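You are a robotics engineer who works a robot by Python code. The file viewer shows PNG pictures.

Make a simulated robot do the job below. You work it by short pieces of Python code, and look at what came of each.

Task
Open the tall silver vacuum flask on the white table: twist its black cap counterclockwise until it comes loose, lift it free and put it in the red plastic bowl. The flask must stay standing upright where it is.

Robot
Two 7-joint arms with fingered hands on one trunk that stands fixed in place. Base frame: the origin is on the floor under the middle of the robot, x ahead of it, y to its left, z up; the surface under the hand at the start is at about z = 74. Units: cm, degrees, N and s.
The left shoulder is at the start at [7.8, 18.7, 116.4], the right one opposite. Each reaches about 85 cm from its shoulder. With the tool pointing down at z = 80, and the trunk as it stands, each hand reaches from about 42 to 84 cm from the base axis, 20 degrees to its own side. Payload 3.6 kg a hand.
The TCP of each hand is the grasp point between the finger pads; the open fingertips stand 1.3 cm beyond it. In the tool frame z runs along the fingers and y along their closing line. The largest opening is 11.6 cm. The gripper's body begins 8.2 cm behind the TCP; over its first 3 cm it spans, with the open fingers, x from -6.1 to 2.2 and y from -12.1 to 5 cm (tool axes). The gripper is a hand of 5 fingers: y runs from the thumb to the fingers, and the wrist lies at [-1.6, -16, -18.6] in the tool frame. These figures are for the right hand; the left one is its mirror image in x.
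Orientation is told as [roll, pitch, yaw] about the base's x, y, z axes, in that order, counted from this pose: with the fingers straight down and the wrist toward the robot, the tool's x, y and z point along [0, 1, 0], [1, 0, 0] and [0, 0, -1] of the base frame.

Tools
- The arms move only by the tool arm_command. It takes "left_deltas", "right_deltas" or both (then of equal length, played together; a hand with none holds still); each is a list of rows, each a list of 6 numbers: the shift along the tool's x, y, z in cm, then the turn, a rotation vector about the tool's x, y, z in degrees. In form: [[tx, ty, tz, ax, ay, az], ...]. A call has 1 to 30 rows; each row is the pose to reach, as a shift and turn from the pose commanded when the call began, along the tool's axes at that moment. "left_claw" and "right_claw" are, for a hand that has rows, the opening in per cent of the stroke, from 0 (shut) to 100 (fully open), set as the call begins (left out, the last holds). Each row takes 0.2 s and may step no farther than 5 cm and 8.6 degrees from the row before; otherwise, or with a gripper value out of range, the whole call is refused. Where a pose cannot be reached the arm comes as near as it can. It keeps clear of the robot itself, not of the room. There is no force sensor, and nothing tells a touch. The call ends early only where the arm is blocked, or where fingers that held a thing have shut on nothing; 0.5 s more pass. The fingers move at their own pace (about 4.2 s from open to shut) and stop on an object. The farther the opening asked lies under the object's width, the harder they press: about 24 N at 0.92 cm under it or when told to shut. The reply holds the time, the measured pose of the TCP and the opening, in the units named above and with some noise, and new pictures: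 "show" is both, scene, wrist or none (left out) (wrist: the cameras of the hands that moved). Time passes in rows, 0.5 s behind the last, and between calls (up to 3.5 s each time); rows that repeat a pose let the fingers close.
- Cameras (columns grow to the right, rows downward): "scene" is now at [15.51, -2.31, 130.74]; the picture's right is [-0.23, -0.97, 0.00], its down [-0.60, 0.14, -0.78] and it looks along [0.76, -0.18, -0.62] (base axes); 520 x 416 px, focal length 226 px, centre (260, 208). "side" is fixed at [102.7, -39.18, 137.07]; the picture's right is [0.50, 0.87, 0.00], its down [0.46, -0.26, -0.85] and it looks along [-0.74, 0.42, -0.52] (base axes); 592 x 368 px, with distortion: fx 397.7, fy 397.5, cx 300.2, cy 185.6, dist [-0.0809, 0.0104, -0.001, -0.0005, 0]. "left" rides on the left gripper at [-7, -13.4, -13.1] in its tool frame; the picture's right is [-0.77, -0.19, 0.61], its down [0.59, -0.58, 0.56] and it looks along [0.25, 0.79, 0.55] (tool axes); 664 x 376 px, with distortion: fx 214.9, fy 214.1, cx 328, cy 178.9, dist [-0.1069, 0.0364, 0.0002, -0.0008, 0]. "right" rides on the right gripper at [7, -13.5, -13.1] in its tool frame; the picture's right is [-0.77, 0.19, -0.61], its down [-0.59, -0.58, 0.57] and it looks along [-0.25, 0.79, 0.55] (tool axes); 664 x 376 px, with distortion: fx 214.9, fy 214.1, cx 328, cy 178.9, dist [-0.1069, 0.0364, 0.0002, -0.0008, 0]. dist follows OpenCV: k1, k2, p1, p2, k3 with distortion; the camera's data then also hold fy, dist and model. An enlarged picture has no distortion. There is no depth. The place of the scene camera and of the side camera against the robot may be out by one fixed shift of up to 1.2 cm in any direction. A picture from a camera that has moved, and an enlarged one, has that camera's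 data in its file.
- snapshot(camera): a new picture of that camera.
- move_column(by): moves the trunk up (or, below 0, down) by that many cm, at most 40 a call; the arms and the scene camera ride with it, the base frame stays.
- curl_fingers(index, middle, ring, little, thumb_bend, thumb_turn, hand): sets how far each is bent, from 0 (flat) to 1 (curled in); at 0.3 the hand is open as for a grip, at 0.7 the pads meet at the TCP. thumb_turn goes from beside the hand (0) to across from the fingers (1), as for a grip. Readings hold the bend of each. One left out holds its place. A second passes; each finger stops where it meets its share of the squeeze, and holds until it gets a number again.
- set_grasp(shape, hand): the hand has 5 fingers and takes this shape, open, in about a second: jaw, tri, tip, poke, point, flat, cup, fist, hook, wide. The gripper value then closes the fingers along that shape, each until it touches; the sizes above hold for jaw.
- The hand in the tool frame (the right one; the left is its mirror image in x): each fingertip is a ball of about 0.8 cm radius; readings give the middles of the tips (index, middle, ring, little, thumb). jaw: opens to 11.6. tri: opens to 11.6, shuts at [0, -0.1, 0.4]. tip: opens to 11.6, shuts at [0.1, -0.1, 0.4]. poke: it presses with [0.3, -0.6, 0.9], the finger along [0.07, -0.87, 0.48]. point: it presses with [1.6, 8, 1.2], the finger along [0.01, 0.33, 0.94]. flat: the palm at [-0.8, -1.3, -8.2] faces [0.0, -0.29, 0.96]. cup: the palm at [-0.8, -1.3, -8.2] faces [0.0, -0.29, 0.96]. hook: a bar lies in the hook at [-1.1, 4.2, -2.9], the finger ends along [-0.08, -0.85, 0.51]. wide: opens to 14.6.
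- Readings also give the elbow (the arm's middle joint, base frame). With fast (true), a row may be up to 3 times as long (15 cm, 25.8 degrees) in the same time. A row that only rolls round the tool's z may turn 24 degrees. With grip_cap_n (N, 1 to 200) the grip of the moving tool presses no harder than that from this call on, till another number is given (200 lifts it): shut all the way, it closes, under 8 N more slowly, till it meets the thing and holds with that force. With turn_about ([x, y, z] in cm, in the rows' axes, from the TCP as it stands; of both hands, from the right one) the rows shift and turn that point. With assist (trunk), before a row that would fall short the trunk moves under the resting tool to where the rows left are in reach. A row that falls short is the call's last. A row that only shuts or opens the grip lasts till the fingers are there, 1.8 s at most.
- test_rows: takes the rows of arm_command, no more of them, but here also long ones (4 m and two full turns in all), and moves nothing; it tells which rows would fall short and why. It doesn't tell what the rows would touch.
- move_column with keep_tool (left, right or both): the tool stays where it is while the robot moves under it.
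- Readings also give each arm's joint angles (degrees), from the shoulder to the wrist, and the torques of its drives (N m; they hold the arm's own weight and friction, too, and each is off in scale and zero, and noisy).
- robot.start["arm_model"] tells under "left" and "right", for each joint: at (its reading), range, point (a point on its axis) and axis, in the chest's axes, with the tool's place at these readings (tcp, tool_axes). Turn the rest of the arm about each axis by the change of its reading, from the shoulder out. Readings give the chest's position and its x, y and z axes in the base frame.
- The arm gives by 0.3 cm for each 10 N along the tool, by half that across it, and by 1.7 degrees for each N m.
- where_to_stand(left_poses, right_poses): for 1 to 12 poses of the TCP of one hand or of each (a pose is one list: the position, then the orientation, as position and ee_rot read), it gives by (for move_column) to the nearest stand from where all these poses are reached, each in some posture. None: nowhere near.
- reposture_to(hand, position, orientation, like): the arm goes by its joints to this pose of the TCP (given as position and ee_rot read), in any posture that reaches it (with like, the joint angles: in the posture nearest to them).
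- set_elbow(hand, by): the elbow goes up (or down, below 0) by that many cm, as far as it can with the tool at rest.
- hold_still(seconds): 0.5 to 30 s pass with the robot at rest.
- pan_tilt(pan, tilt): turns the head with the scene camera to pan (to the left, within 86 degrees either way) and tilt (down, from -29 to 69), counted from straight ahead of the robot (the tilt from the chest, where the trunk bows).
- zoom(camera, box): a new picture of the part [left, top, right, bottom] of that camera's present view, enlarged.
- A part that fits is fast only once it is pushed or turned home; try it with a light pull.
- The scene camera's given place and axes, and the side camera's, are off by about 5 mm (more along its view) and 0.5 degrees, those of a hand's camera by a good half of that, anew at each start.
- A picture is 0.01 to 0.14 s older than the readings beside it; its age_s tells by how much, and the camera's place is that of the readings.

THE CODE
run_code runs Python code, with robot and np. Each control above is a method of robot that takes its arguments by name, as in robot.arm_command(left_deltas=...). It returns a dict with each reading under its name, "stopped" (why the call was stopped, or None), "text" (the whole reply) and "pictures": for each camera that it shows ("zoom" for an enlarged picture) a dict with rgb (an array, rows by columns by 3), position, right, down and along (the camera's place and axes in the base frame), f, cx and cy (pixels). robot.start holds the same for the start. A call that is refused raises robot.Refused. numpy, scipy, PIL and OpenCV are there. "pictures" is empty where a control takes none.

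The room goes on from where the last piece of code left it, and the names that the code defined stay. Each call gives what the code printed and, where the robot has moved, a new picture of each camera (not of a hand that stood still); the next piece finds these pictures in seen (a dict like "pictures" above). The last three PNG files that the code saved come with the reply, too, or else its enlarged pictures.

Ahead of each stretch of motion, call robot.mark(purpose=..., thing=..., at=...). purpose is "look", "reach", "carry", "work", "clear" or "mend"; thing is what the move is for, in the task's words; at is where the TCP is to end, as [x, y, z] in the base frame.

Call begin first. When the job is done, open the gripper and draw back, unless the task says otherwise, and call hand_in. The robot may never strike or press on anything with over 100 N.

Request:
begin()

```text
The code runs in /workdir/runs/start0.
clock: 0.0
left_position: [50.23, 10.54, 117.8]
left_ee_rot: [0.0, 0.0, 0.0]
left_finger_gap: 11.57
left_shape: jaw
left_bend: [0.3, 0.3, 0.3, 0.3, 0.3, 0.98]
left_fingertips: [[-0.92, 6.63, 0.52], [1.03, 6.63, 0.55], [2.86, 6.6, 0.02], [4.48, 6.52, -1.98], [-0.1, -6.72, 0.41]]
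left_joint angles: [87.0, 55.2, -27.7, 122.9, 64.1, -115.2, 67.4]
left_joint torques: [15.93, 4.14, 4.89, -2.37, -1.78, 0.42, -0.06]
left_elbow: [34.27, 35.57, 119.7]
right_position: [51.97, -24.94, 119.2]
right_ee_rot: [-0.1, 0.0, 0.0]
right_finger_gap: 11.6
right_shape: jaw
right_bend: [0.3, 0.3, 0.3, 0.3, 0.3, 0.98]
right_fingertips: [[0.93, 6.59, 0.46], [-1.03, 6.61, 0.6], [-2.75, 6.56, 0.05], [-4.38, 6.54, -1.99], [0.04, -6.75, 0.4]]
right_joint angles: [77.1, 86.9, -26.6, 117.0, -100.8, 89.1, -131.0]
right_joint torques: [10.44, 4.44, 6.3, -1.49, -1.04, -1.02, -0.2]
right_elbow: [21.16, -46.39, 122.76]
trunk travel left (down, up): [-34.3, 42.0]
chest position: [3.64, -0.0, 115.01]
chest axes: [[0.9926, 0.0, -0.1216], [0.0, 1.0, 0.0001], [0.1216, -0.0001, 0.9926]]
head pan, tilt: [-13.5, 38.3]
at 0 s; pictures: scene, right, left, side
```

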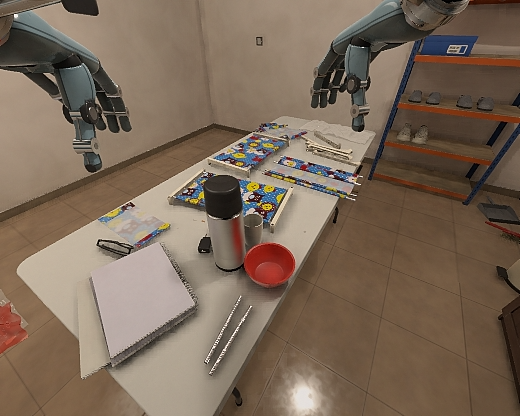

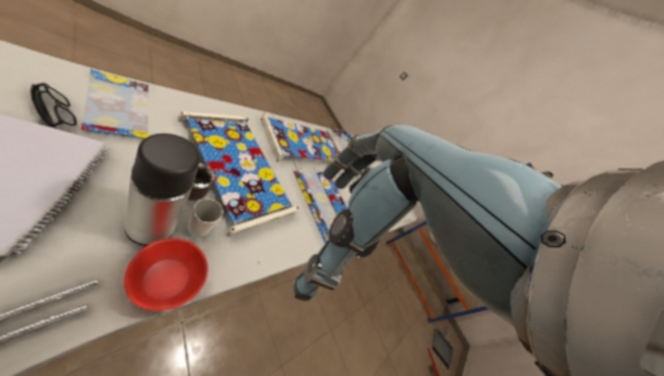

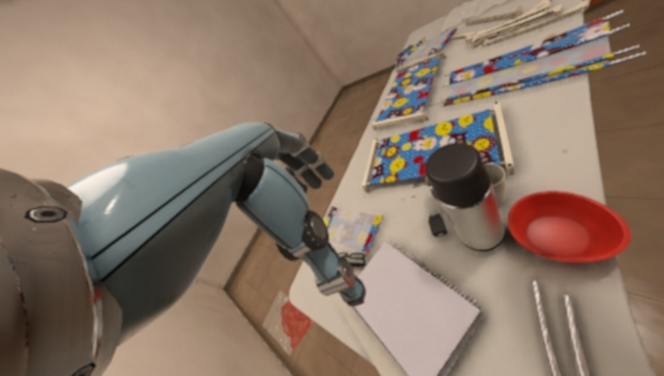

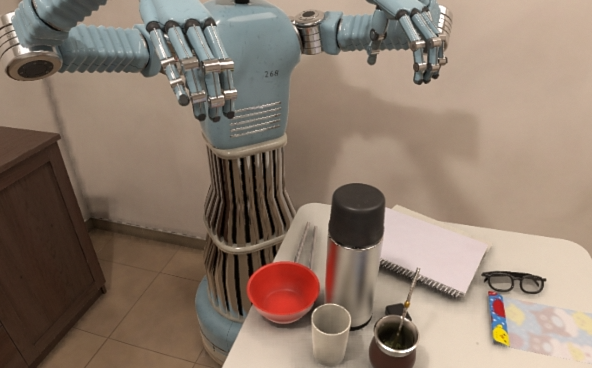

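```python
from PIL import Image
import json
S=robot.start
print(S.keys())
print(json.dumps(S['arm_model'],default=lambda o:np.array(o).tolist()))
for k,p in S['pictures'].items(): print(k,{a:b for a,b in p.items() if a!='rgb'})
Z={}
Z['scene']=robot.zoom(camera='scene',box=[170,160,310,300])['pictures']['zoom']
Z['side']=robot.zoom(camera='side',box=[235,170,455,368])['pictures']['zoom']
for k,p in Z.items(): print(k,p['rgb'].shape,{a:b for a,b in p.items() if a!='rgb'})
```

```text
dict_keys(['stopped', 'text', 'clock', 'left_position', 'left_ee_rot', 'left_finger_gap', 'left_shape', 'left_bend', 'left_fingertips', 'left_joint angles', 'left_joint torques', 'left_elbow', 'right_position', 'right_ee_rot', 'right_finger_gap', 'right_shape', 'right_bend', 'right_fingertips', 'right_joint angles', 'right_joint torques', 'right_elbow', 'trunk travel left (down, up)', 'chest position', 'chest axes', 'head pan, tilt', 'pictures', 'arm_model'])
{"left": {"at": [86.98, 55.18, -27.71, 122.91, 64.12, -115.17, 67.41], "range": [[-66.0, 170.0], [-23.0, 147.0], [-147.0, 147.0], [2.0, 144.0], [-164.0, 164.0], [-115.0, 115.0], [-172.0, 172.0]], "point": [[1.96, 12.47, 0.01], [3.97, 18.71, 1.83], [11.33, 24.33, 3.16], [29.49, 35.67, 8.38], [30.57, 28.48, 14.74], [27.66, 12.11, 25.1], [32.16, 12.11, 21.94]], "axis": [[0.0001, -0.9554, -0.2954], [0.0524, -0.295, 0.9541], [-0.787, -0.6003, -0.1424], [0.5199, -0.521, -0.677], [0.1487, 0.8356, -0.5288], [-0.5299, -0.3842, -0.756], [-0.8189, 0.0, 0.5739]], "slides": [false, false, false, false, false, false, false], "tcp": [45.82, 10.49, 8.55], "tool_axes": [[-0.0001, 1.0, -0.0001], [0.9926, 0.0001, 0.1214], [0.1214, -0.0001, -0.9926]]}, "right": {"at": [77.06, 86.88, -26.59, 117.02, -100.82, 89.14, -131.04], "range": [[-66.0, 170.0], [-23.0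, 147.0], [-147.0, 147.0], [2.0, 144.0], [-164.0, 164.0], [-115.0, 115.0], [-172.0, 172.0]], "point": [[1.96, -12.44, 0.01], [3.92, -18.79, 1.5], [7.08, -27.39, 3.4], [16.24, -46.35, 9.87], [21.51, -41.29, 16.2], [29.13, -26.51, 26.55], [33.63, -26.51, 23.4]], "axis": [[-0.0001, -0.9553, 0.2956], [-0.2236, -0.2881, -0.9311], [0.3381, -0.9189, 0.2032], [-0.7175, -0.112, 0.6876], [0.389, 0.7544, 0.5288], [-0.433, 0.6563, -0.6179], [0.8189, 0.0, -0.5739]], "slides": [false, false, false, false, false, false, false], "tcp": [47.29, -24.89, 10.0], "tool_axes": [[-0.0002, 1.0, -0.0003], [0.9926, 0.0002, 0.1215], [0.1215, -0.0003, -0.9926]]}}
scene {'position': array([ 15.51,  -2.31, 130.74]), 'right': array([-0.2329, -0.9725,  0.    ]), 'down': array([-0.6034,  0.1445, -0.7842]), 'along': array([ 0.7626, -0.1826, -0.6205]), 'f': 225.8, 'cx': 260.0, 'cy': 208.0, 'age_s': 0.03}
right {'position': array([ 38.44, -17.81, 132.26]), 'right': array([ 0.188 , -0.7686,  0.6114]), 'down': array([-0.5761, -0.5905, -0.5653]), 'along': array([ 0.7955, -0.2459, -0.5538]), 'f': 214.9, 'cx': 328.0, 'cy': 178.9, 'fy': 214.1, 'dist': array([-0.1069,  0.0364,  0.0002, -0.0008,  0.    ]), 'model': 'radial', 'age_s': 0.034}
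left {'position': array([ 36.82,   3.56, 131.09]), 'right': array([-0.1887, -0.7673, -0.6128]), 'down': array([-0.5759,  0.592 , -0.5639]), 'along': array([ 0.7954,  0.2465, -0.5536]), 'f': 214.9, 'cx': 328.0, 'cy': 178.9, 'fy': 214.1, 'dist': array([-0.1069,  0.0364,  0.0002, -0.0008,  0.    ]), 'model': 'radial', 'age_s': 0.042}
side {'position': array([102.7 , -39.18, 137.07]), 'right': array([0.497 , 0.8677, 0.    ]), 'down': array([ 0.455 , -0.2606, -0.8515]), 'along': array([-0.7389,  0.4232, -0.5243]), 'f': 397.7, 'cx': 300.2, 'cy': 185.6, 'fy': 397.5, 'dist': array([-0.0809,  0.0104, -0.001 , -0.0005,  0.    ]), 'model': 'radial', 'age_s': 0.06}
scene (416, 520, 3) {'position': array([ 15.51,  -2.31, 130.74]), 'right': array([-0.2329, -0.9725,  0.    ]), 'down': array([-0.6034,  0.1445, -0.7842]), 'along': array([ 0.7626, -0.1826, -0.6205]), 'f': 671.0, 'cx': 319.4, 'cy': 142.6, 'age_s': 0.03}
side (373, 592, 3) {'position': array([102.7 , -39.18, 137.07]), 'right': array([0.497 , 0.8677, 0.    ]), 'down': array([ 0.455 , -0.2606, -0.8515]), 'along': array([-0.7389,  0.4232, -0.5243]), 'f': 726.6, 'cx': 210.6, 'cy': 28.8, 'age_s': 0.06}
at 0 s; pictures: 002_zoom.png, 003_zoom.png
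```

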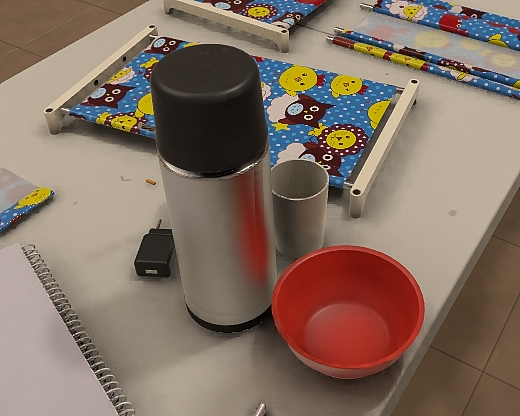

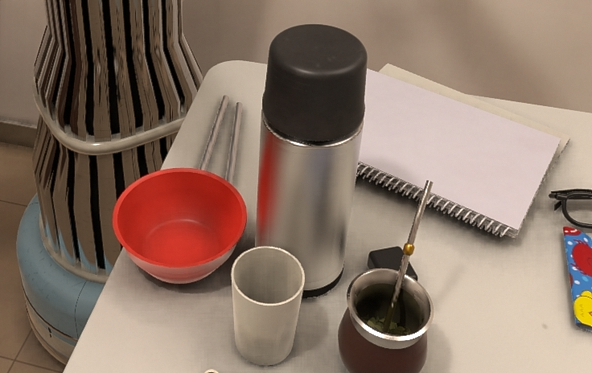

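```python
Z['right']=robot.zoom(camera='right',box=[90,110,270,320])['pictures']['zoom']
Z['left']=robot.zoom(camera='left',box=[400,120,640,280])['pictures']['zoom']
for k,p in Z.items(): print(k,p['rgb'].shape,{a:b for a,b in p.items() if a!='rgb'})
import cv2
def ray(p,u,v):
    if 'dist' in p and p['dist'] is not None:
        K=np.array([[p['f'],0,p['cx']],[0,p.get('fy',p['f']),p['cy']],[0,0,1]])
        x,y=cv2.undistortPoints(np.array([[[u,v]]],float),K,np.array(p['dist']))[0,0]
    else: x,y=(u-p['cx'])/p['f'],(v-p['cy'])/p['f']
    d=x*np.array(p['right'])+y*np.array(p['down'])+np.array(p['along'])
    return np.array(p['position']),d/np.linalg.norm(d)
def proj(p,P):
    P=np.atleast_2d(P)-np.array(p['position'])
    c=np.stack([P@p['right'],P@p['down'],P@p['along']],1)
    K=np.array([[p['f'],0,p['cx']],[0,p.get('fy',p['f']),p['cy']],[0,0,1]])
    return cv2.projectPoints(c,np.zeros(3),np.zeros(3),K,np.array(p.get('dist',np.zeros(5))))[0][:,0]
def tri(obs):
    A=np.zeros((3,3));b=np.zeros(3);R=[]
    for p,u,v in obs:
        o,d=ray(p,u,v);M=np.eye(3)-np.outer(d,d);A+=M;b+=M@o;R.append((o,M))
    X=np.linalg.solve(A,b)
    return X.round(2),[round(np.linalg.norm(M@(X-o)),2) for o,M in R]
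def onz(p,u,v,z):
    o,d=ray(p,u,v);return (o+d*(z-o[2])/d[2]).round(2)
print(tri([(Z['scene'],205,72),(Z['side'],317,47)]))
print(tri([(Z['scene'],348,305),(Z['side'],180,216)]))
```

```text
scene (416, 520, 3) {'position': array([ 15.51,  -2.31, 130.74]), 'right': array([-0.2329, -0.9725,  0.    ]), 'down': array([-0.6034,  0.1445, -0.7842]), 'along': array([ 0.7626, -0.1826, -0.6205]), 'f': 671.0, 'cx': 319.4, 'cy': 142.6, 'age_s': 0.03}
side (373, 592, 3) {'position': array([102.7 , -39.18, 137.07]), 'right': array([0.497 , 0.8677, 0.    ]), 'down': array([ 0.455 , -0.2606, -0.8515]), 'along': array([-0.7389,  0.4232, -0.5243]), 'f': 726.6, 'cx': 210.6, 'cy': 28.8, 'age_s': 0.06}
right (377, 664, 3) {'position': array([ 38.44, -17.81, 132.26]), 'right': array([ 0.188 , -0.7686,  0.6114]), 'down': array([-0.5761, -0.5905, -0.5653]), 'along': array([ 0.7955, -0.2459, -0.5538]), 'f': 356.1, 'cx': 593.7, 'cy': 124.1, 'age_s': 0.034}
left (377, 664, 3) {'position': array([ 36.82,   3.56, 131.09]), 'right': array([-0.1887, -0.7673, -0.6128]), 'down': array([-0.5759,  0.592 , -0.5639]), 'along': array([ 0.7954,  0.2465, -0.5536]), 'f': 466.0, 'cx': -104.6, 'cy': 138.3, 'age_s': 0.042}
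(array([ 60.95,  -4.22, 102.33]), [np.float64(0.27), np.float64(0.27)])
(array([ 53.42, -14.39,  79.95]), [np.float64(0.26), np.float64(0.26)])
at 0 s; pictures: 004_zoom.png, 005_zoom.png
```

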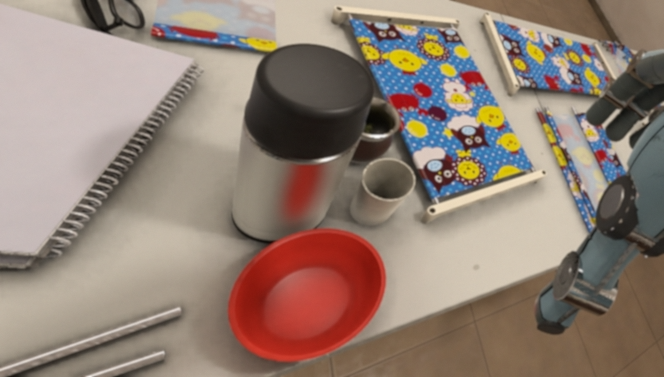

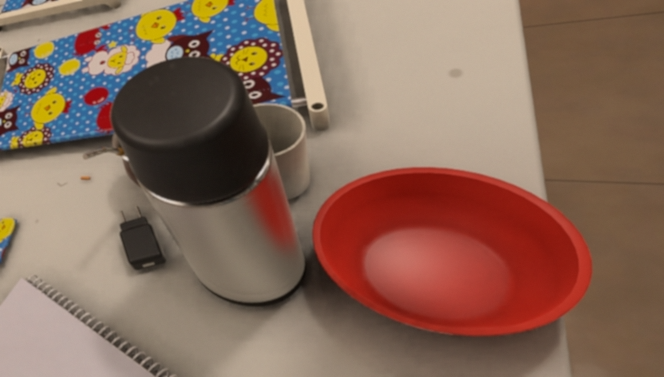

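```python
print('cap top',tri([(Z['scene'],205,72),(Z['side'],317,47),(Z['right'],315,82),(Z['left'],177,102)]))
print('cap top hands',tri([(Z['right'],315,82),(Z['left'],177,102)]))
print('spot',tri([(Z['scene'],452.5,213),(Z['right'],476,267.5),(Z['left'],455.5,73)]),tri([(Z['right'],476,267.5),(Z['left'],455.5,73)]))
print('cup',tri([(Z['scene'],299,179),(Z['side'],268,275),(Z['right'],388,178)]))
print('straw tip',tri([(Z['side'],429,182),(Z['left'],85,156)]))
print('gourd',tri([(Z['side'],390,304),(Z['right'],376,119)]))
print('charger',tri([(Z['scene'],154,250),(Z['left'],141,242)]))
def circ(c,r,z,n=60):
    t=np.linspace(0,2*np.pi,n);return np.stack([c[0]+r*np.cos(t),c[1]+r*np.sin(t),np.full(n,z)],1)
def overlay(p,curves,s=2):
    im=cv2.resize(p['rgb'],None,fx=s,fy=s,interpolation=cv2.INTER_CUBIC)
    for c in curves:
        uv=(proj(p,c)+.0)*s
        for q in uv: cv2.circle(im,(int(q[0]),int(q[1])),1,(0,255,0),-1)
    return im
def grid(ims,w=2):
    H=max(i.shape[0] for i in ims);W=max(i.shape[1] for i in ims);n=(len(ims)+w-1)//w
    G=np.zeros((H*n,W*w,3),np.uint8)
    for k,i in enumerate(ims): G[(k//w)*H:(k//w)*H+i.shape[0],(k%w)*W:(k%w)*W+i.shape[1]]=i
    return G
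F=np.array([60.7,-4.2])
cv=[circ(F,3.9,102),circ(F,4.4,95),circ(F,4.4,75),circ([53.4,-14.4],7,80)]
Image.fromarray(grid([overlay(Z[k],cv) for k in Z])).save('o.png')
```

```text
cap top (array([ 60.77,  -4.52, 102.34]), [np.float64(0.59), np.float64(0.18), np.float64(0.12), np.float64(0.56)])
cap top hands (array([ 60.17,  -4.88, 102.88]), [np.float64(0.06), np.float64(0.06)])
spot (array([ 66.87, -30.94,  75.65]), [np.float64(0.34), np.float64(0.38), np.float64(0.4)]) (array([ 66.61, -30.88,  76.24]), [np.float64(0.34), np.float64(0.34)])
cup (array([ 67.3 , -12.66,  84.19]), [np.float64(0.15), np.float64(0.28), np.float64(0.19)])
straw tip (array([70.57,  1.58, 91.29]), [np.float64(0.14), np.float64(0.14)])
gourd (array([74.79, -5.45, 83.83]), [np.float64(0.12), np.float64(0.12)])
charger (array([66.24,  2.75, 78.74]), [np.float64(0.59), np.float64(0.59)])
at 0 s; pictures: none, as the robot has not moved
```

View /workdir/runs/start0/o.png

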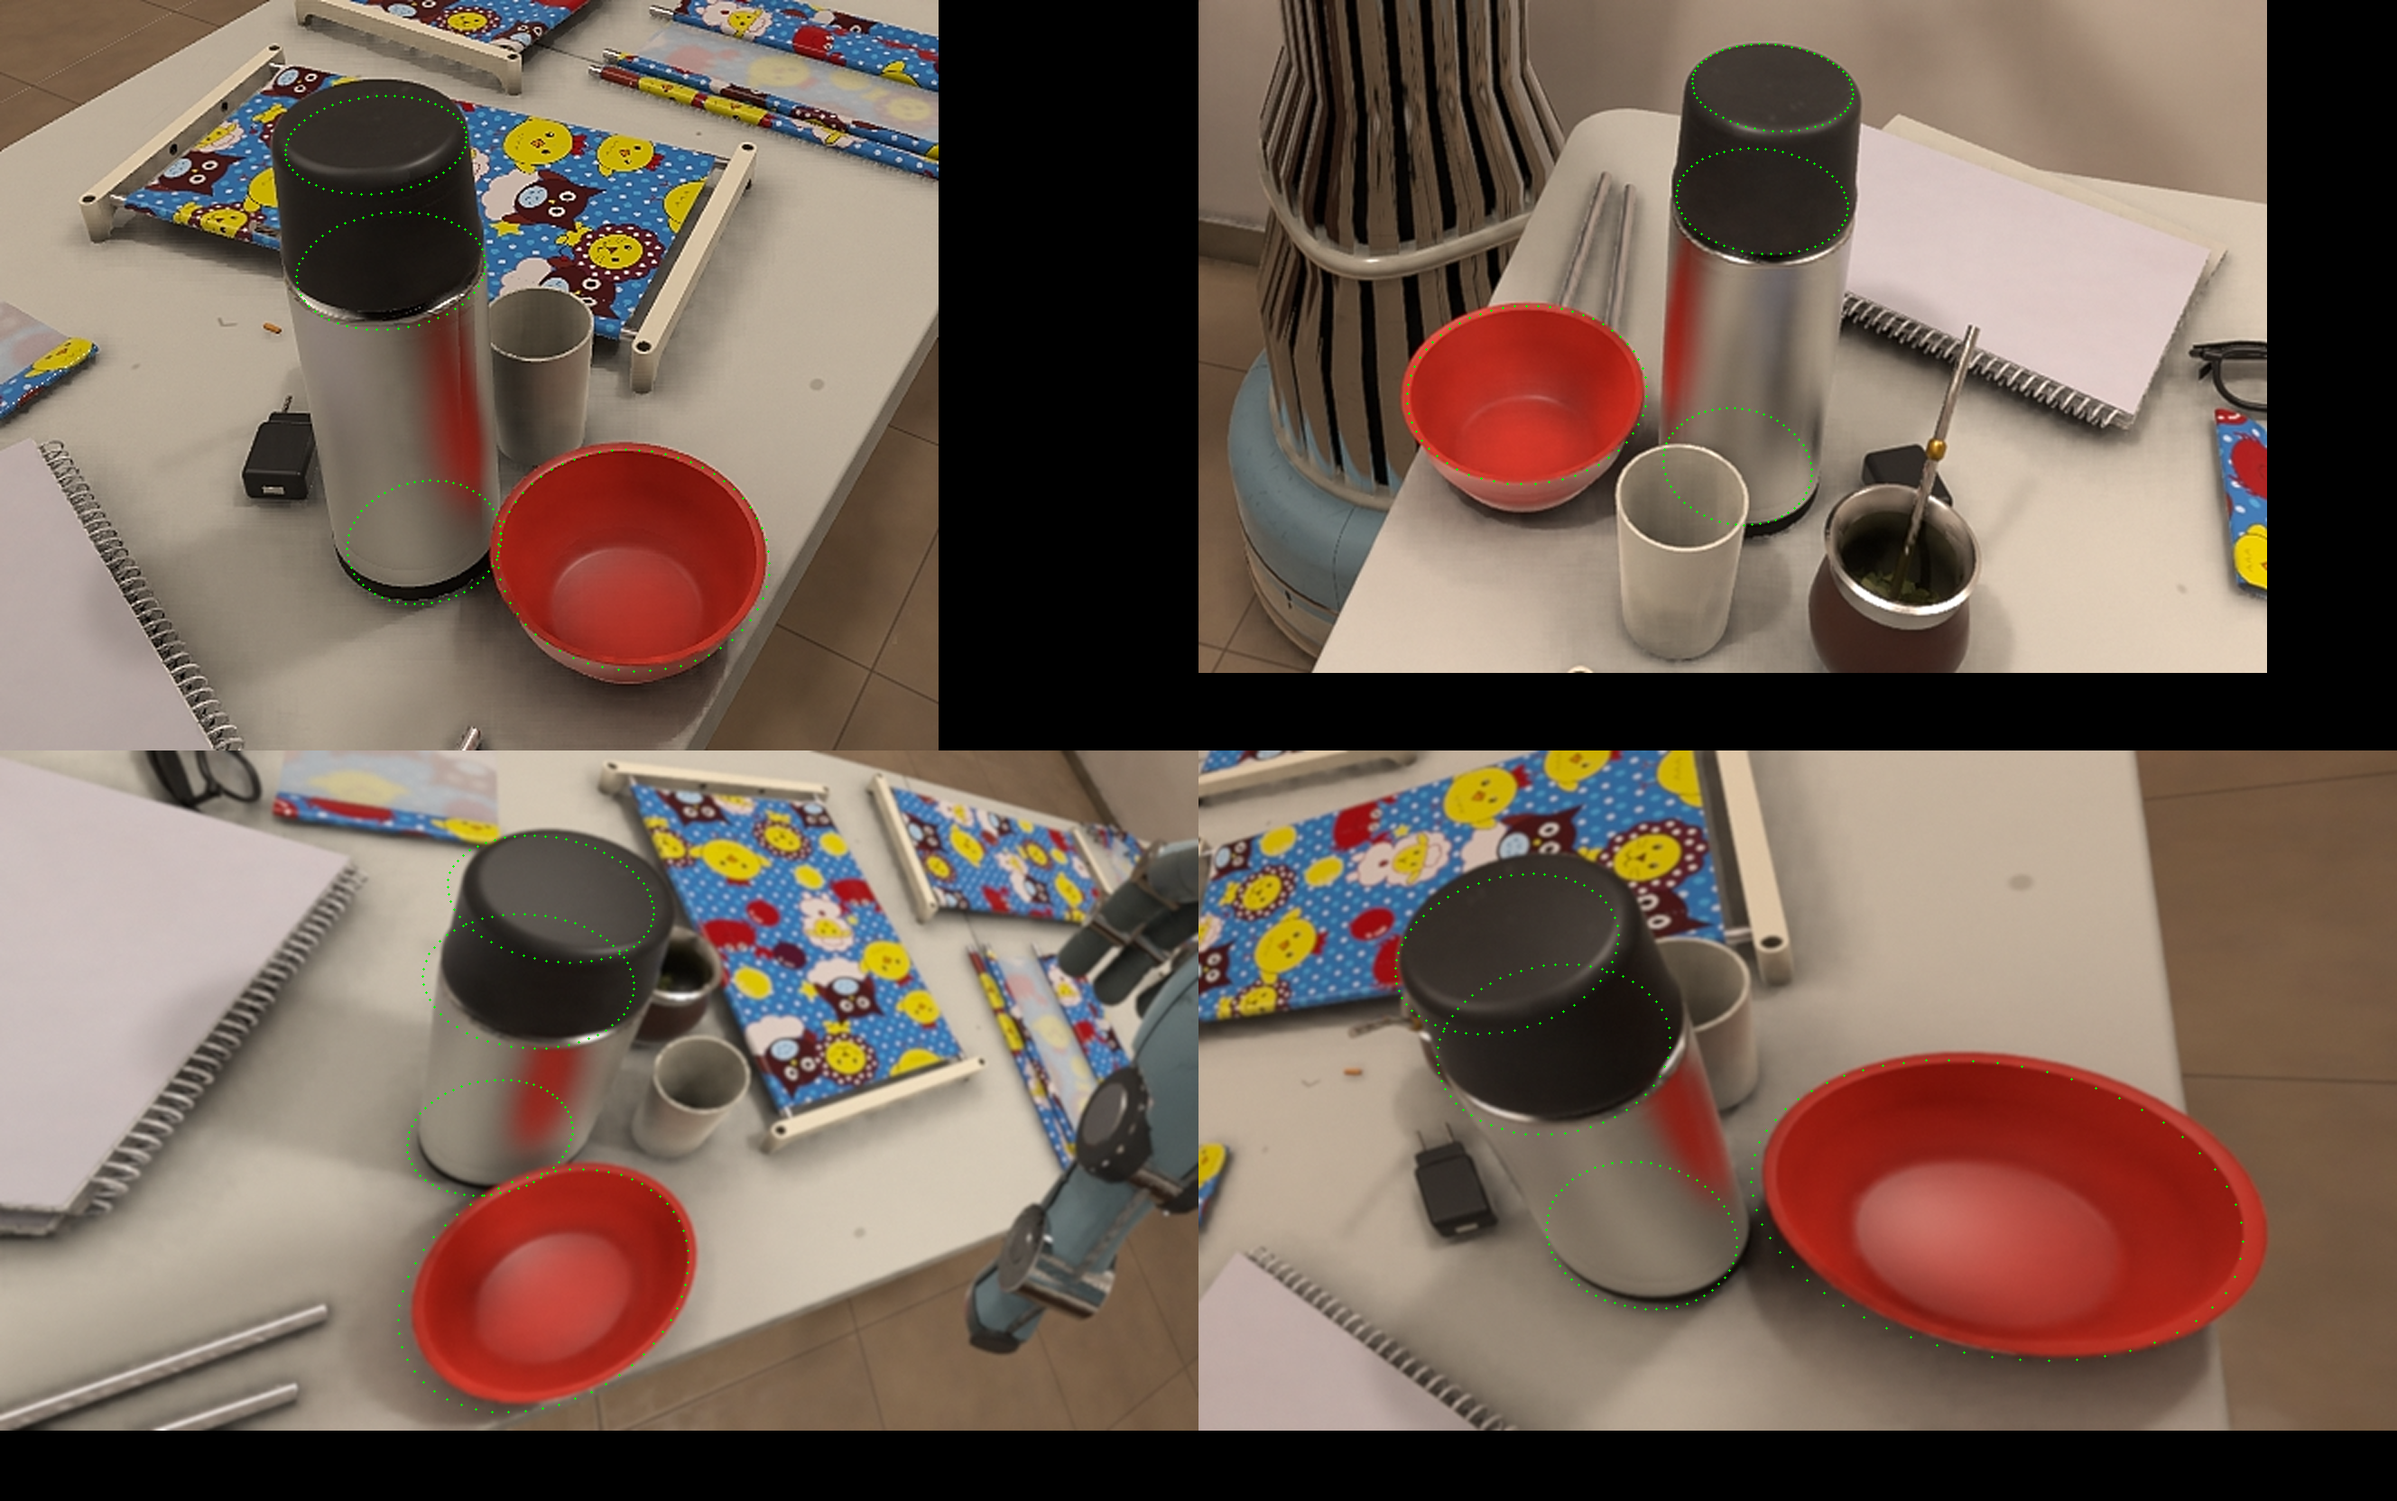

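```python
Y={}
Y['scene']=robot.zoom(camera='scene',box=[185,168,265,232])['pictures']['zoom']
Y['side']=robot.zoom(camera='side',box=[295,178,420,256])['pictures']['zoom']
Y['right']=robot.zoom(camera='right',box=[95,128,230,204])['pictures']['zoom']
Y['left']=robot.zoom(camera='left',box=[390,138,525,214])['pictures']['zoom']
Image.fromarray(grid([Y[k]['rgb'] for k in Y])).save('a.png')
H={}
H['sl']=robot.zoom(camera='scene',box=[0,20,190,180])['pictures']['zoom']
H['sr']=robot.zoom(camera='scene',box=[290,0,460,140])['pictures']['zoom']
H['dr']=robot.zoom(camera='side',box=[100,0,300,130])['pictures']['zoom']
H['dl']=robot.zoom(camera='side',box=[330,0,490,100])['pictures']['zoom']
Image.fromarray(grid([H[k]['rgb'] for k in H])).save('b.png')
print([Y[k]['rgb'].shape for k in Y],[H[k]['rgb'].shape for k in H])
```

```text
[(416, 520, 3), (373, 592, 3), (377, 664, 3), (377, 664, 3)] [(416, 520, 3), (416, 520, 3), (373, 592, 3), (373, 592, 3)]
at 0 s; pictures: a.png, b.png
```

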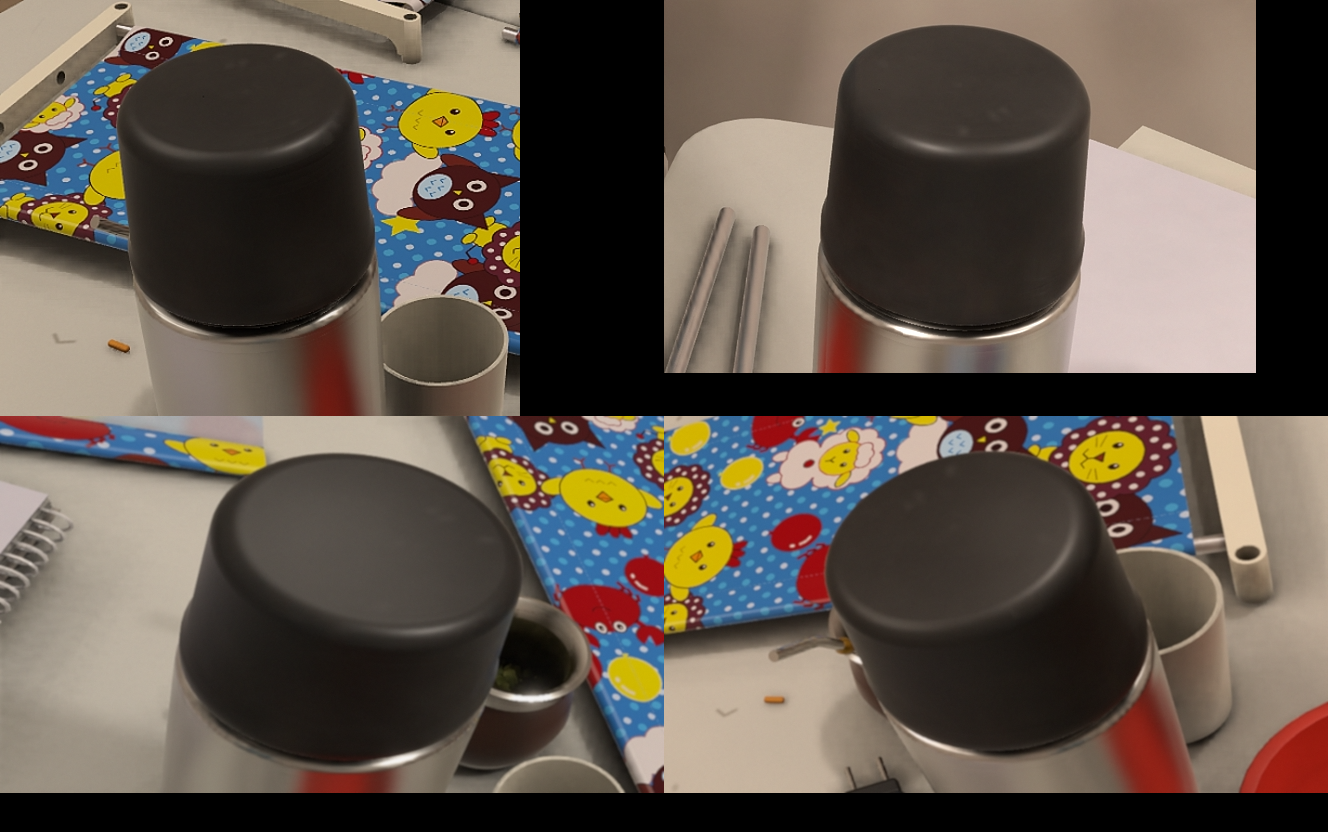

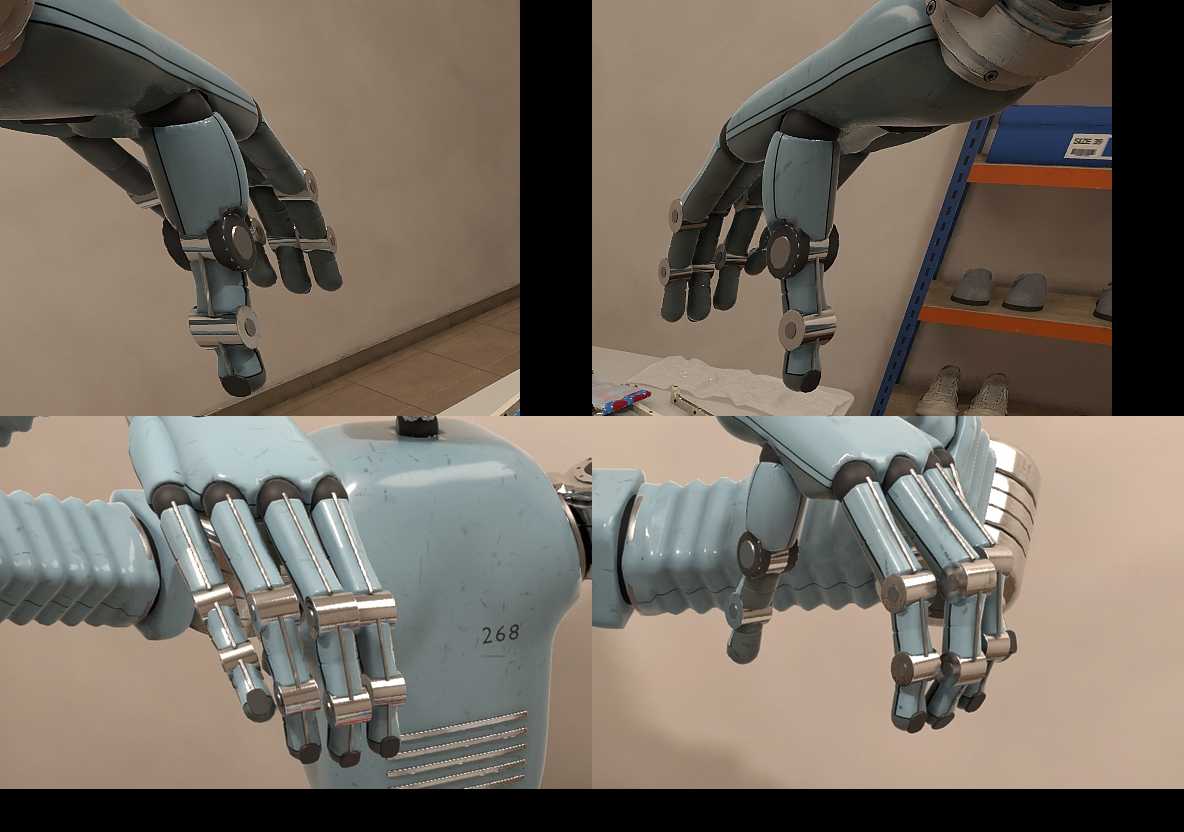

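```python
from scipy.spatial.transform import Rotation as Rot, Slerp
from scipy.optimize import least_squares
R0=np.array([[0,1,0],[1,0,0],[0,0,-1.]]).T
def Rm(e): return Rot.from_euler('xyz',e,degrees=True).as_matrix()@R0
def eul(R): return Rot.from_matrix(R@R0.T).as_euler('xyz',degrees=True)
cams=['scene','side','right','left']
def adj(p,d):
    q=dict(p);R=Rot.from_rotvec(d[3:],degrees=True).as_matrix()
    q['position']=np.array(p['position'])+d[:3]
    for a in('right','down','along'): q[a]=R@np.array(p[a])
    return q
def tipw(r,h,i): return np.array(r[h+'_position'])+Rm(r[h+'_ee_rot'])@np.array(r[h+'_fingertips'][i])
known=[('scene',H['sl'],tipw(S,'left',4),(243,374)),('scene',H['sl'],tipw(S,'left',0),(328,277)),('scene',H['sl'],tipw(S,'left',1),(297,279)),
('scene',H['sr'],tipw(S,'right',4),(802-592,373)),('scene',H['sr'],tipw(S,'right',0),(673-592,309)),('scene',H['sr'],tipw(S,'right',1),(698-592,309)),
('side',H['dr'],tipw(S,'right',0),(383,741-416)),('side',H['dr'],tipw(S,'right',1),(344,750-416)),('side',H['dr'],tipw(S,'right',2),(303,747-416)),
('side',H['dl'],tipw(S,'left',4),(743-592,648-416)),('side',H['dl'],tipw(S,'left',0),(908-592,715-416))]
pts={'orange':[('scene',Y['scene'],(119,346)),('left',Y['left'],(774-664,700-416))],
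'spot':[('scene',Z['scene'],(452.5,213)),('right',Z['right'],(476,267.5)),('left',Z['left'],(455.5,73))],
'hole':[('scene',Z['scene'],(356.5,192)),('right',Z['right'],(432.5,210.5)),('left',Y['left'],(1247-664,553-416))],
'hole2':[('scene',Z['scene'],(414,82)),('right',Z['right'],(543,173))],
'hole3':[('scene',Z['scene'],(48.5,110)),('right',Z['right'],(339,9))],
'straw':[('side',Z['side'],(429,182)),('left',Y['left'],(774-664,655-416))]}
def off(l,dx,dy): return [(a-dx,b-dy) for a,b in l]
rings={'seam':([60.5,-4.6,95.3,4.5],[('scene',Y['scene'],[(136,280),(160,306),(200,322),(245,326),(300,316),(345,292),(370,262)]),
 ('side',Y['side'],off([(823,258),(850,294),(900,318),(960,326),(1020,316),(1060,292),(1080,260)],664,0)),
 ('right',Y['right'],off([(184,672),(210,712),(270,746),(340,761),(400,756),(450,734)],0,416)),
 ('left',Y['left'],off([(890,712),(930,742),(990,752),(1050,739),(1110,703),(1142,662)],664,416))]),
'bowl':([53.4,-14.4,80,7],[('scene',Z['scene'],[(272,308),(348,246),(425,308),(348,368)]),('side',Z['side'],[(112,218),(180,168),(247,215),(180,269)]),
 ('right',Z['right'],[(229,312),(325,229),(386,275),(285,360)]),('left',Z['left'],[(313,235),(430,167),(592,265),(480,335)])])}
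p0={k:tri([(p,*uv) for c,p,uv in v])[0] for k,v in pts.items()}
x0=np.concatenate([np.zeros(24)]+list(p0.values())+[v[0] for v in rings.values()])
def res(x):
    D={c:x[6*i:6*i+6] for i,c in enumerate(cams)};r=[]
    for c in cams:
        s=(0.8,0.5) if c in('scene','side') else (0.25,0.3)
        r+=list(D[c][:3]/s[0])+list(D[c][3:]/s[1])
    def pr(c,p,X,uv,s):
        o,d=ray(adj(p,D[c]),*uv);return list(np.cross(d,X-o)/s)
    for c,p,X,uv in known: r+=pr(c,p,X,uv,0.15)
    i=24
    for k,v in pts.items():
        for c,p,uv in v: r+=pr(c,p,x[i:i+3],uv,0.1)
        i+=3
    for k,(g,v) in rings.items():
        cx,cy,z,rr=x[i:i+4];i+=4
        for c,p,l in v:
            for uv in l:
                o,d=ray(adj(p,D[c]),*uv);X=o+d*(z-o[2])/d[2];r.append((np.hypot(X[0]-cx,X[1]-cy)-rr)/0.1)
    return np.array(r)
sol=least_squares(res,x0,diff_step=None,x_scale=1,method='lm');x=sol.x
D={c:x[6*i:6*i+6] for i,c in enumerate(cams)}
np.set_printoptions(precision=2,suppress=True,linewidth=150)
print(sol.cost,D);print(dict(zip(pts,x[24:42].reshape(-1,3))));print(x[42:].reshape(-1,4))
print(np.sqrt(np.diag(np.linalg.inv(sol.jac.T@sol.jac)))[42:])
F=x[42:44].copy();B=x[46:50].copy();zs=x[44]
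cv=[circ(F,3.5,zs+7.4),circ(F,4.15,zs+6.6),circ(F,4.5,zs),circ(F,4.65,zs-1),circ(F,4.5,74.5),circ(B,B[3],B[2]),circ(B,4.2,75)]
Image.fromarray(grid([overlay(adj(Z[k],D[k]),cv) for k in Z])).save('o.png')
# hand joints
for nm,a,b in [('idxMCP',(250,118),(853-592,478-416)),('idxPIP',(300,186),(908-592,590-416)),('idxDIP',(318,240),(915-592,667-416)),('thIP',(225,328),(750-592,607-416)),('thMCP',(208,243),(766-592,553-416)),('thCMC',(182,118),(778-592,462-416))]:
    X,e=tri([(adj(H['sl'],D['scene']),*a),(adj(H['dl'],D['side']),*b)]);print(nm,R0.T@(X-S['left_position']),e)
```

```text
13.056369779422889 {'scene': array([ 0.16, -0.49, -0.86, -0.35,  0.04, -0.07]), 'side': array([ 0.5 , -0.09, -0.22, -0.28, -0.12,  0.04]), 'right': array([-0.23, -0.23,  0.04, -0.2 ,  0.24, -0.14]), 'left': array([-0.04,  0.07, -0.31, -0.  , -0.19,  0.2 ])}
{'orange': array([82.32,  2.73, 73.24]), 'spot': array([ 67.57, -31.88,  74.07]), 'hole': array([ 70.22, -20.66,  77.47]), 'hole2': array([ 90.03, -34.79,  77.86]), 'hole3': array([95.2 , 15.  , 77.43]), 'straw': array([70.98,  1.62, 90.55])}
[[ 61.47  -4.75  94.91   4.62]
 [ 53.71 -15.02  79.5    7.08]]
[0.14 0.09 0.13 0.05 0.17 0.12 0.23 0.04]
idxMCP [-1.47  1.54 -8.85] [np.float64(0.32), np.float64(0.32)]
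idxPIP [-1.34  5.82 -4.94] [np.float64(0.09), np.float64(0.09)]
idxDIP [-1.04  6.69 -1.75] [np.float64(0.02), np.float64(0.02)]
thIP [-0.09 -6.43 -1.72] [np.float64(0.05), np.float64(0.05)]
thMCP [-0.4  -5.13 -4.78] [np.float64(0.05), np.float64(0.05)]
thCMC [-1.05 -4.16 -9.15] [np.float64(0.0), np.float64(0.0)]
at 0 s; pictures: none, as the robot has not moved
```

View /workdir/runs/start0/o.png

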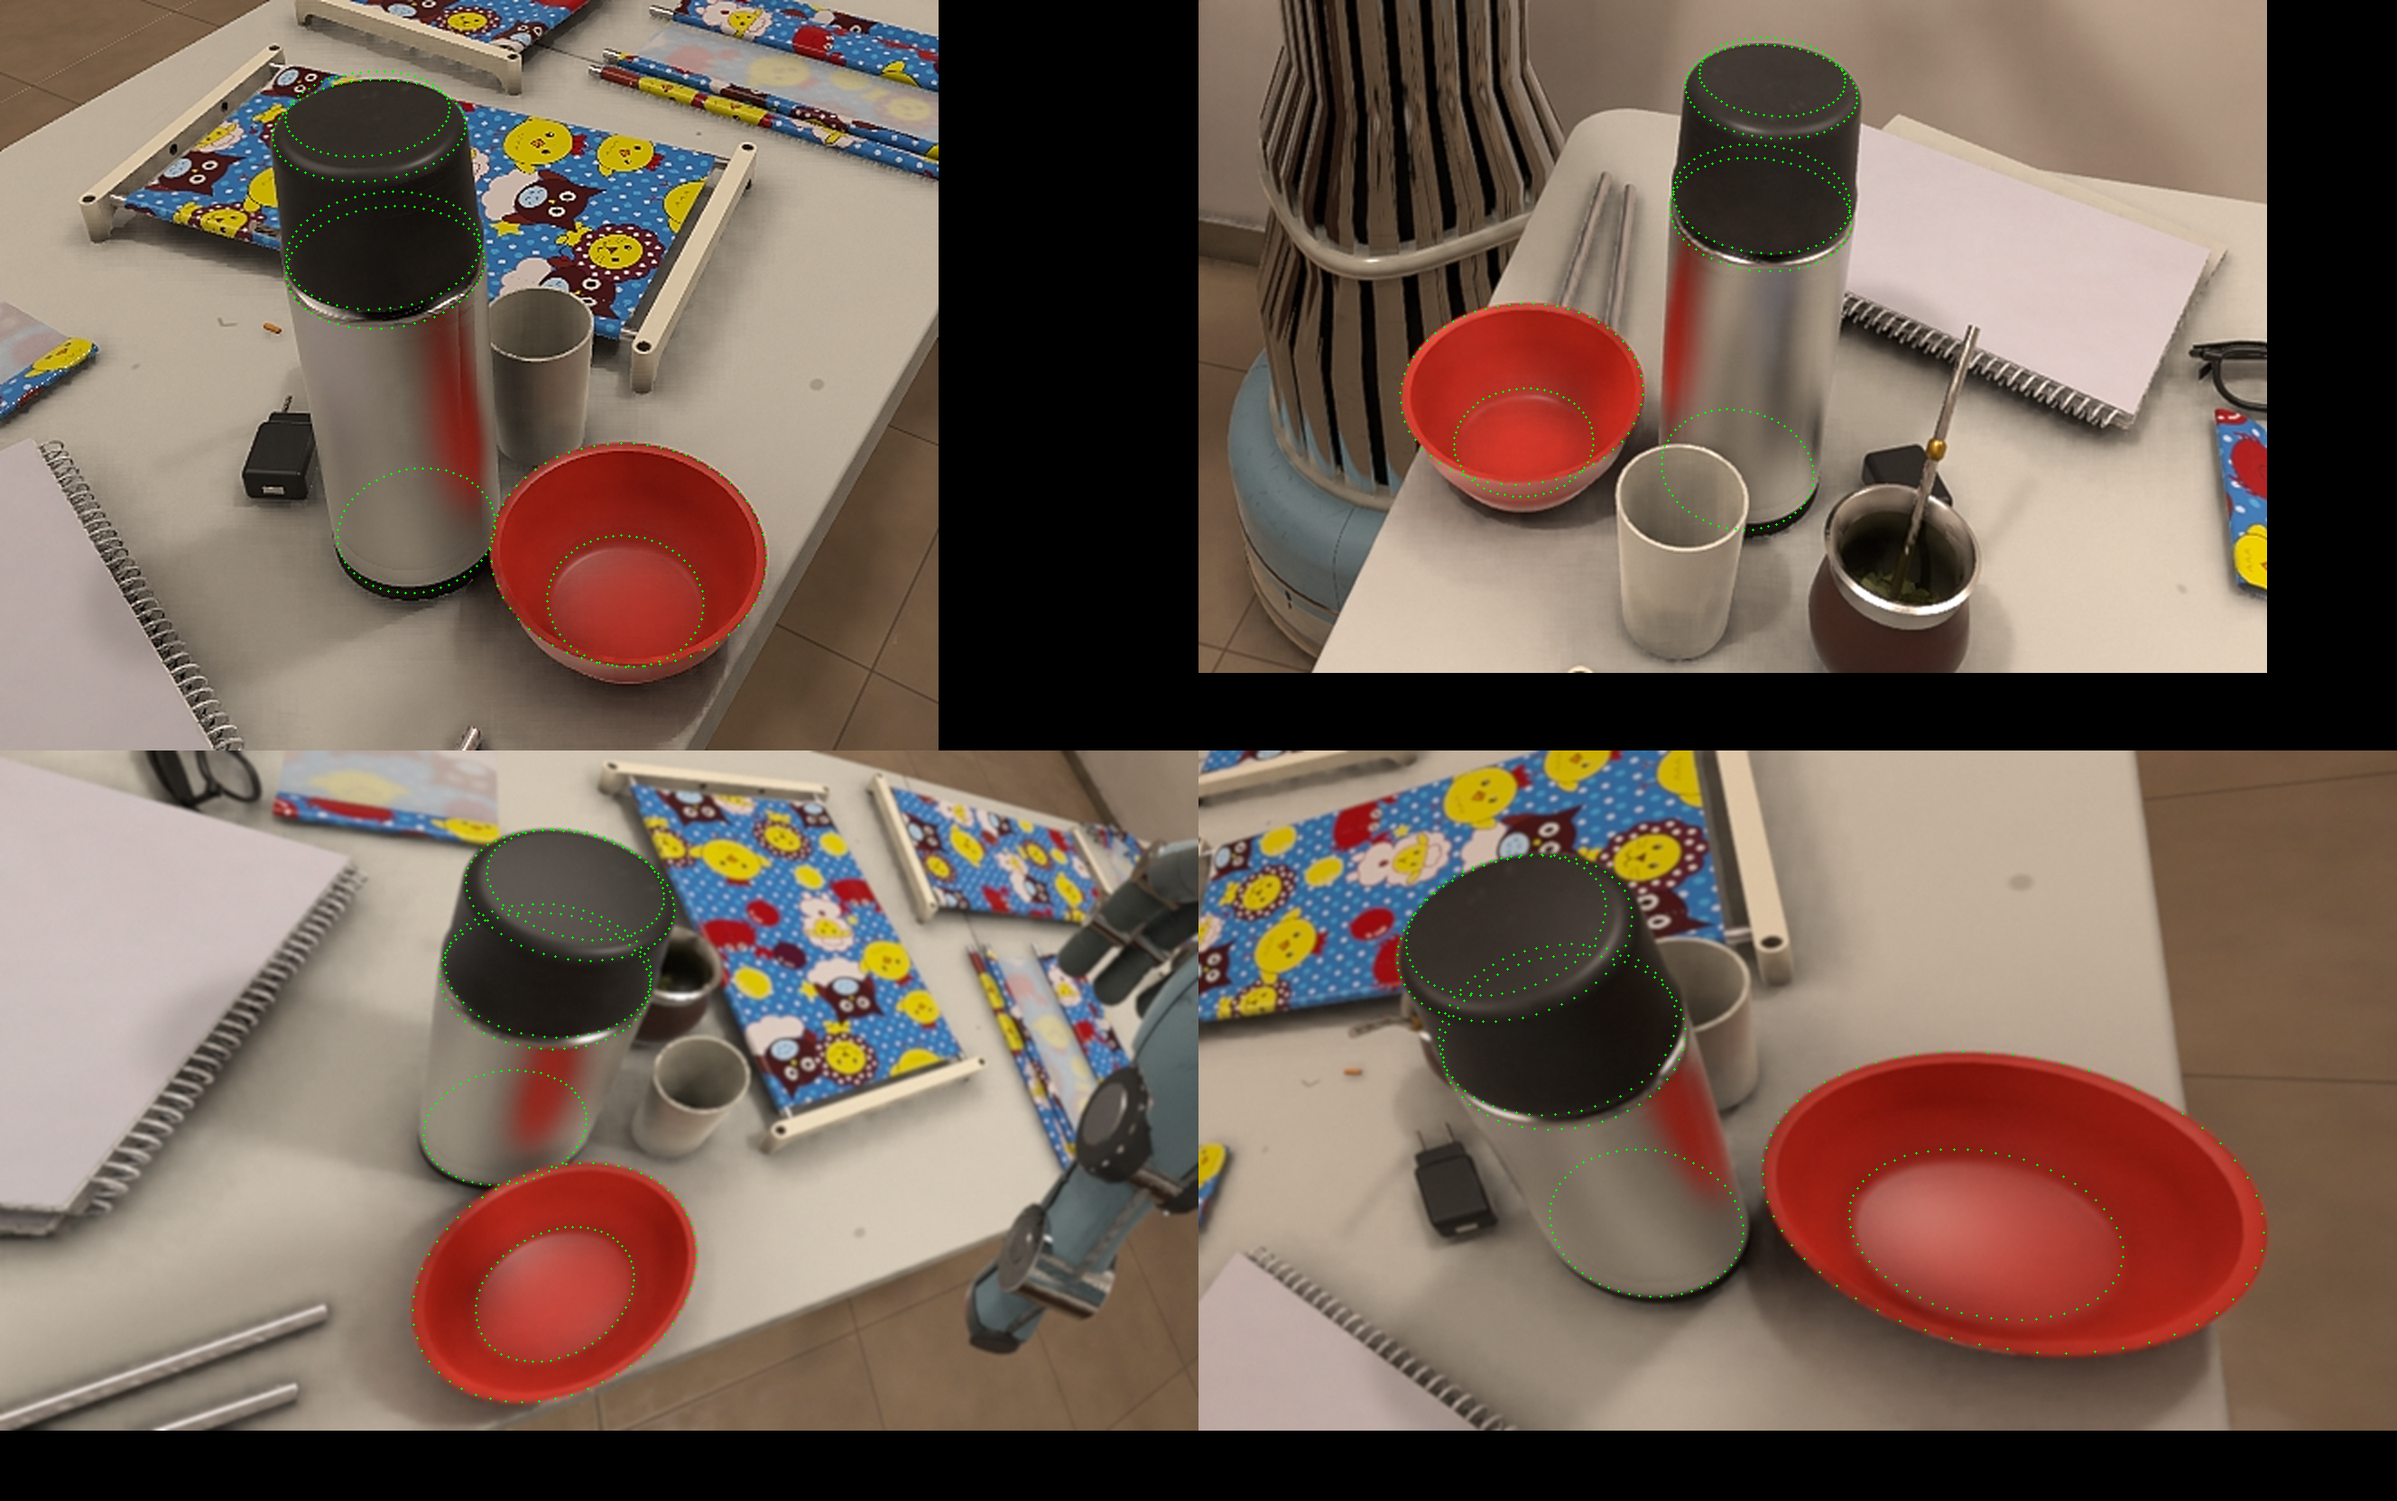

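```python
cmd={h:(np.array(S[h+'_position'],float),Rm([0,0,0])) for h in('left','right')}
def rows(h,poses):
    p0,R=cmd[h]
    return [list(map(float,np.r_[R.T@(np.array(p)-p0),Rot.from_matrix(R.T@Q).as_rotvec(degrees=True)])) for p,Q in poses]
for yaw in (20,30,45):
    RL=Rm([-90,0,yaw]);G=np.r_[F,88.5]+0.5*RL[:,2]
    t=robot.test_rows(left_deltas=rows('left',[(G-12*RL[:,2],RL),(G,RL)]));print(yaw,t)
for y0 in (-75,-60,-45,-30):
    ps=[(np.r_[F,108],Rm([0,0,y0]))]+[(np.r_[F,100],Rm([0,0,y])) for y in range(y0,166,15)]
    t=robot.test_rows(right_deltas=rows('right',ps));print(y0,t['text'])
```

```text
20 {'stopped': None, 'text': 'every row is in reach\nleft fingertips at the last pose, as now bent (base frame): [[68.0, -3.5, 89.5], [68.0, -3.5, 87.6], [67.8, -3.0, 85.8], [67.1, -1.1, 84.2], [55.4, -7.9, 88.6]]', 'every row is in reach': '', 'left fingertips at the last pose, as now bent (base frame)': [[68.0, -3.5, 89.5], [68.0, -3.5, 87.6], [67.8, -3.0, 85.8], [67.1, -1.1, 84.2], [55.4, -7.9, 88.6]], 'pictures': {}}
30 {'stopped': None, 'text': 'every row is in reach\nleft fingertips at the last pose, as now bent (base frame): [[67.6, -2.4, 89.5], [67.6, -2.4, 87.6], [67.4, -1.9, 85.8], [66.4, -0.2, 84.2], [56.1, -8.9, 88.6]]', 'every row is in reach': '', 'left fingertips at the last pose, as now bent (base frame)': [[67.6, -2.4, 89.5], [67.6, -2.4, 87.6], [67.4, -1.9, 85.8], [66.4, -0.2, 84.2], [56.1, -8.9, 88.6]], 'pictures': {}}
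45 {'stopped': None, 'text': "left hand would fall short: row 1 (row 1: the arm would meet the robot's body; short by 16.0 cm and 52.0 degrees; another posture of the arm reaches the last pose; with assist the robot looks for a place from which the rows are in reach)\nleft fingertips at the last pose, as now bent (base frame): [[66.8, -0.8, 89.5], [66.8, -0.8, 87.6], [66.4, -0.5, 85.8], [65.0, 0.9, 84.2], [57.3, -10.2, 88.6]]", 'left hand would fall short': "row 1 (row 1: the arm would meet the robot's body; short by 16.0 cm and 52.0 degrees; another posture of the arm reaches the last pose; with assist the robot looks for a place from which the rows are in reach)", 'left fingertips at the last pose, as now bent (base frame)': [[66.8, -0.8, 89.5], [66.8, -0.8, 87.6], [66.4, -0.5, 85.8], [65.0, 0.9, 84.2], [57.3, -10.2, 88.6]], 'pictures': {}}
-75 right hand would fall short: row 1, 2, 3, 4, 5, 11, 12, 13, 14, 15, 16, 17, 18 (row 1: the arm would meet the other arm; short by 4.9 cm and 14.0 degrees; no clear posture reaches the last pose from here; with assist the robot looks for a place from which the rows are in reach)
right fingertips at the last pose, as now bent (base frame): [[54.7, -3.9, 99.5], [55.2, -2.0, 99.5], [55.7, -0.3, 100.0], [56.1, 1.2, 102.0], [67.8, -6.5, 99.6]]
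-60 right hand would fall short: row 1, 2, 3, 10, 11, 12, 13, 14, 15, 16, 17 (row 1: the arm would meet the other arm; short by 3.1 cm and 8.0 degrees; no clear posture reaches the last pose from here; with assist the robot looks for a place from which the rows are in reach)
right fingertips at the last pose, as now bent (base frame): [[54.7, -3.9, 99.5], [55.2, -2.0, 99.5], [55.7, -0.3, 100.0], [56.1, 1.2, 102.0], [67.8, -6.5, 99.6]]
-45 right hand would fall short: row 1, 2, 13, 14, 15, 16 (row 1: the arm would meet the other arm; short by 0.8 cm and 1.0 degrees; no clear posture reaches the last pose from here; with assist the robot looks for a place from which the rows are in reach)
right fingertips at the last pose, as now bent (base frame): [[54.7, -3.9, 99.5], [55.2, -2.0, 99.5], [55.7, -0.3, 100.0], [56.1, 1.2, 102.0], [67.8, -6.5, 99.6]]
-30 right hand would fall short: row 12, 13, 14, 15 (row 12: the arm is stretched; short by 0.0 cm and 11.0 degrees; no clear posture reaches the last pose from here; with assist the robot looks for a place from which the rows are in reach)
right fingertips at the last pose, as now bent (base frame): [[54.7, -3.9, 99.5], [55.2, -2.0, 99.5], [55.7, -0.3, 100.0], [56.1, 1.2, 102.0], [67.8, -6.5, 99.6]]
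at 0 s; pictures: scene, side
```

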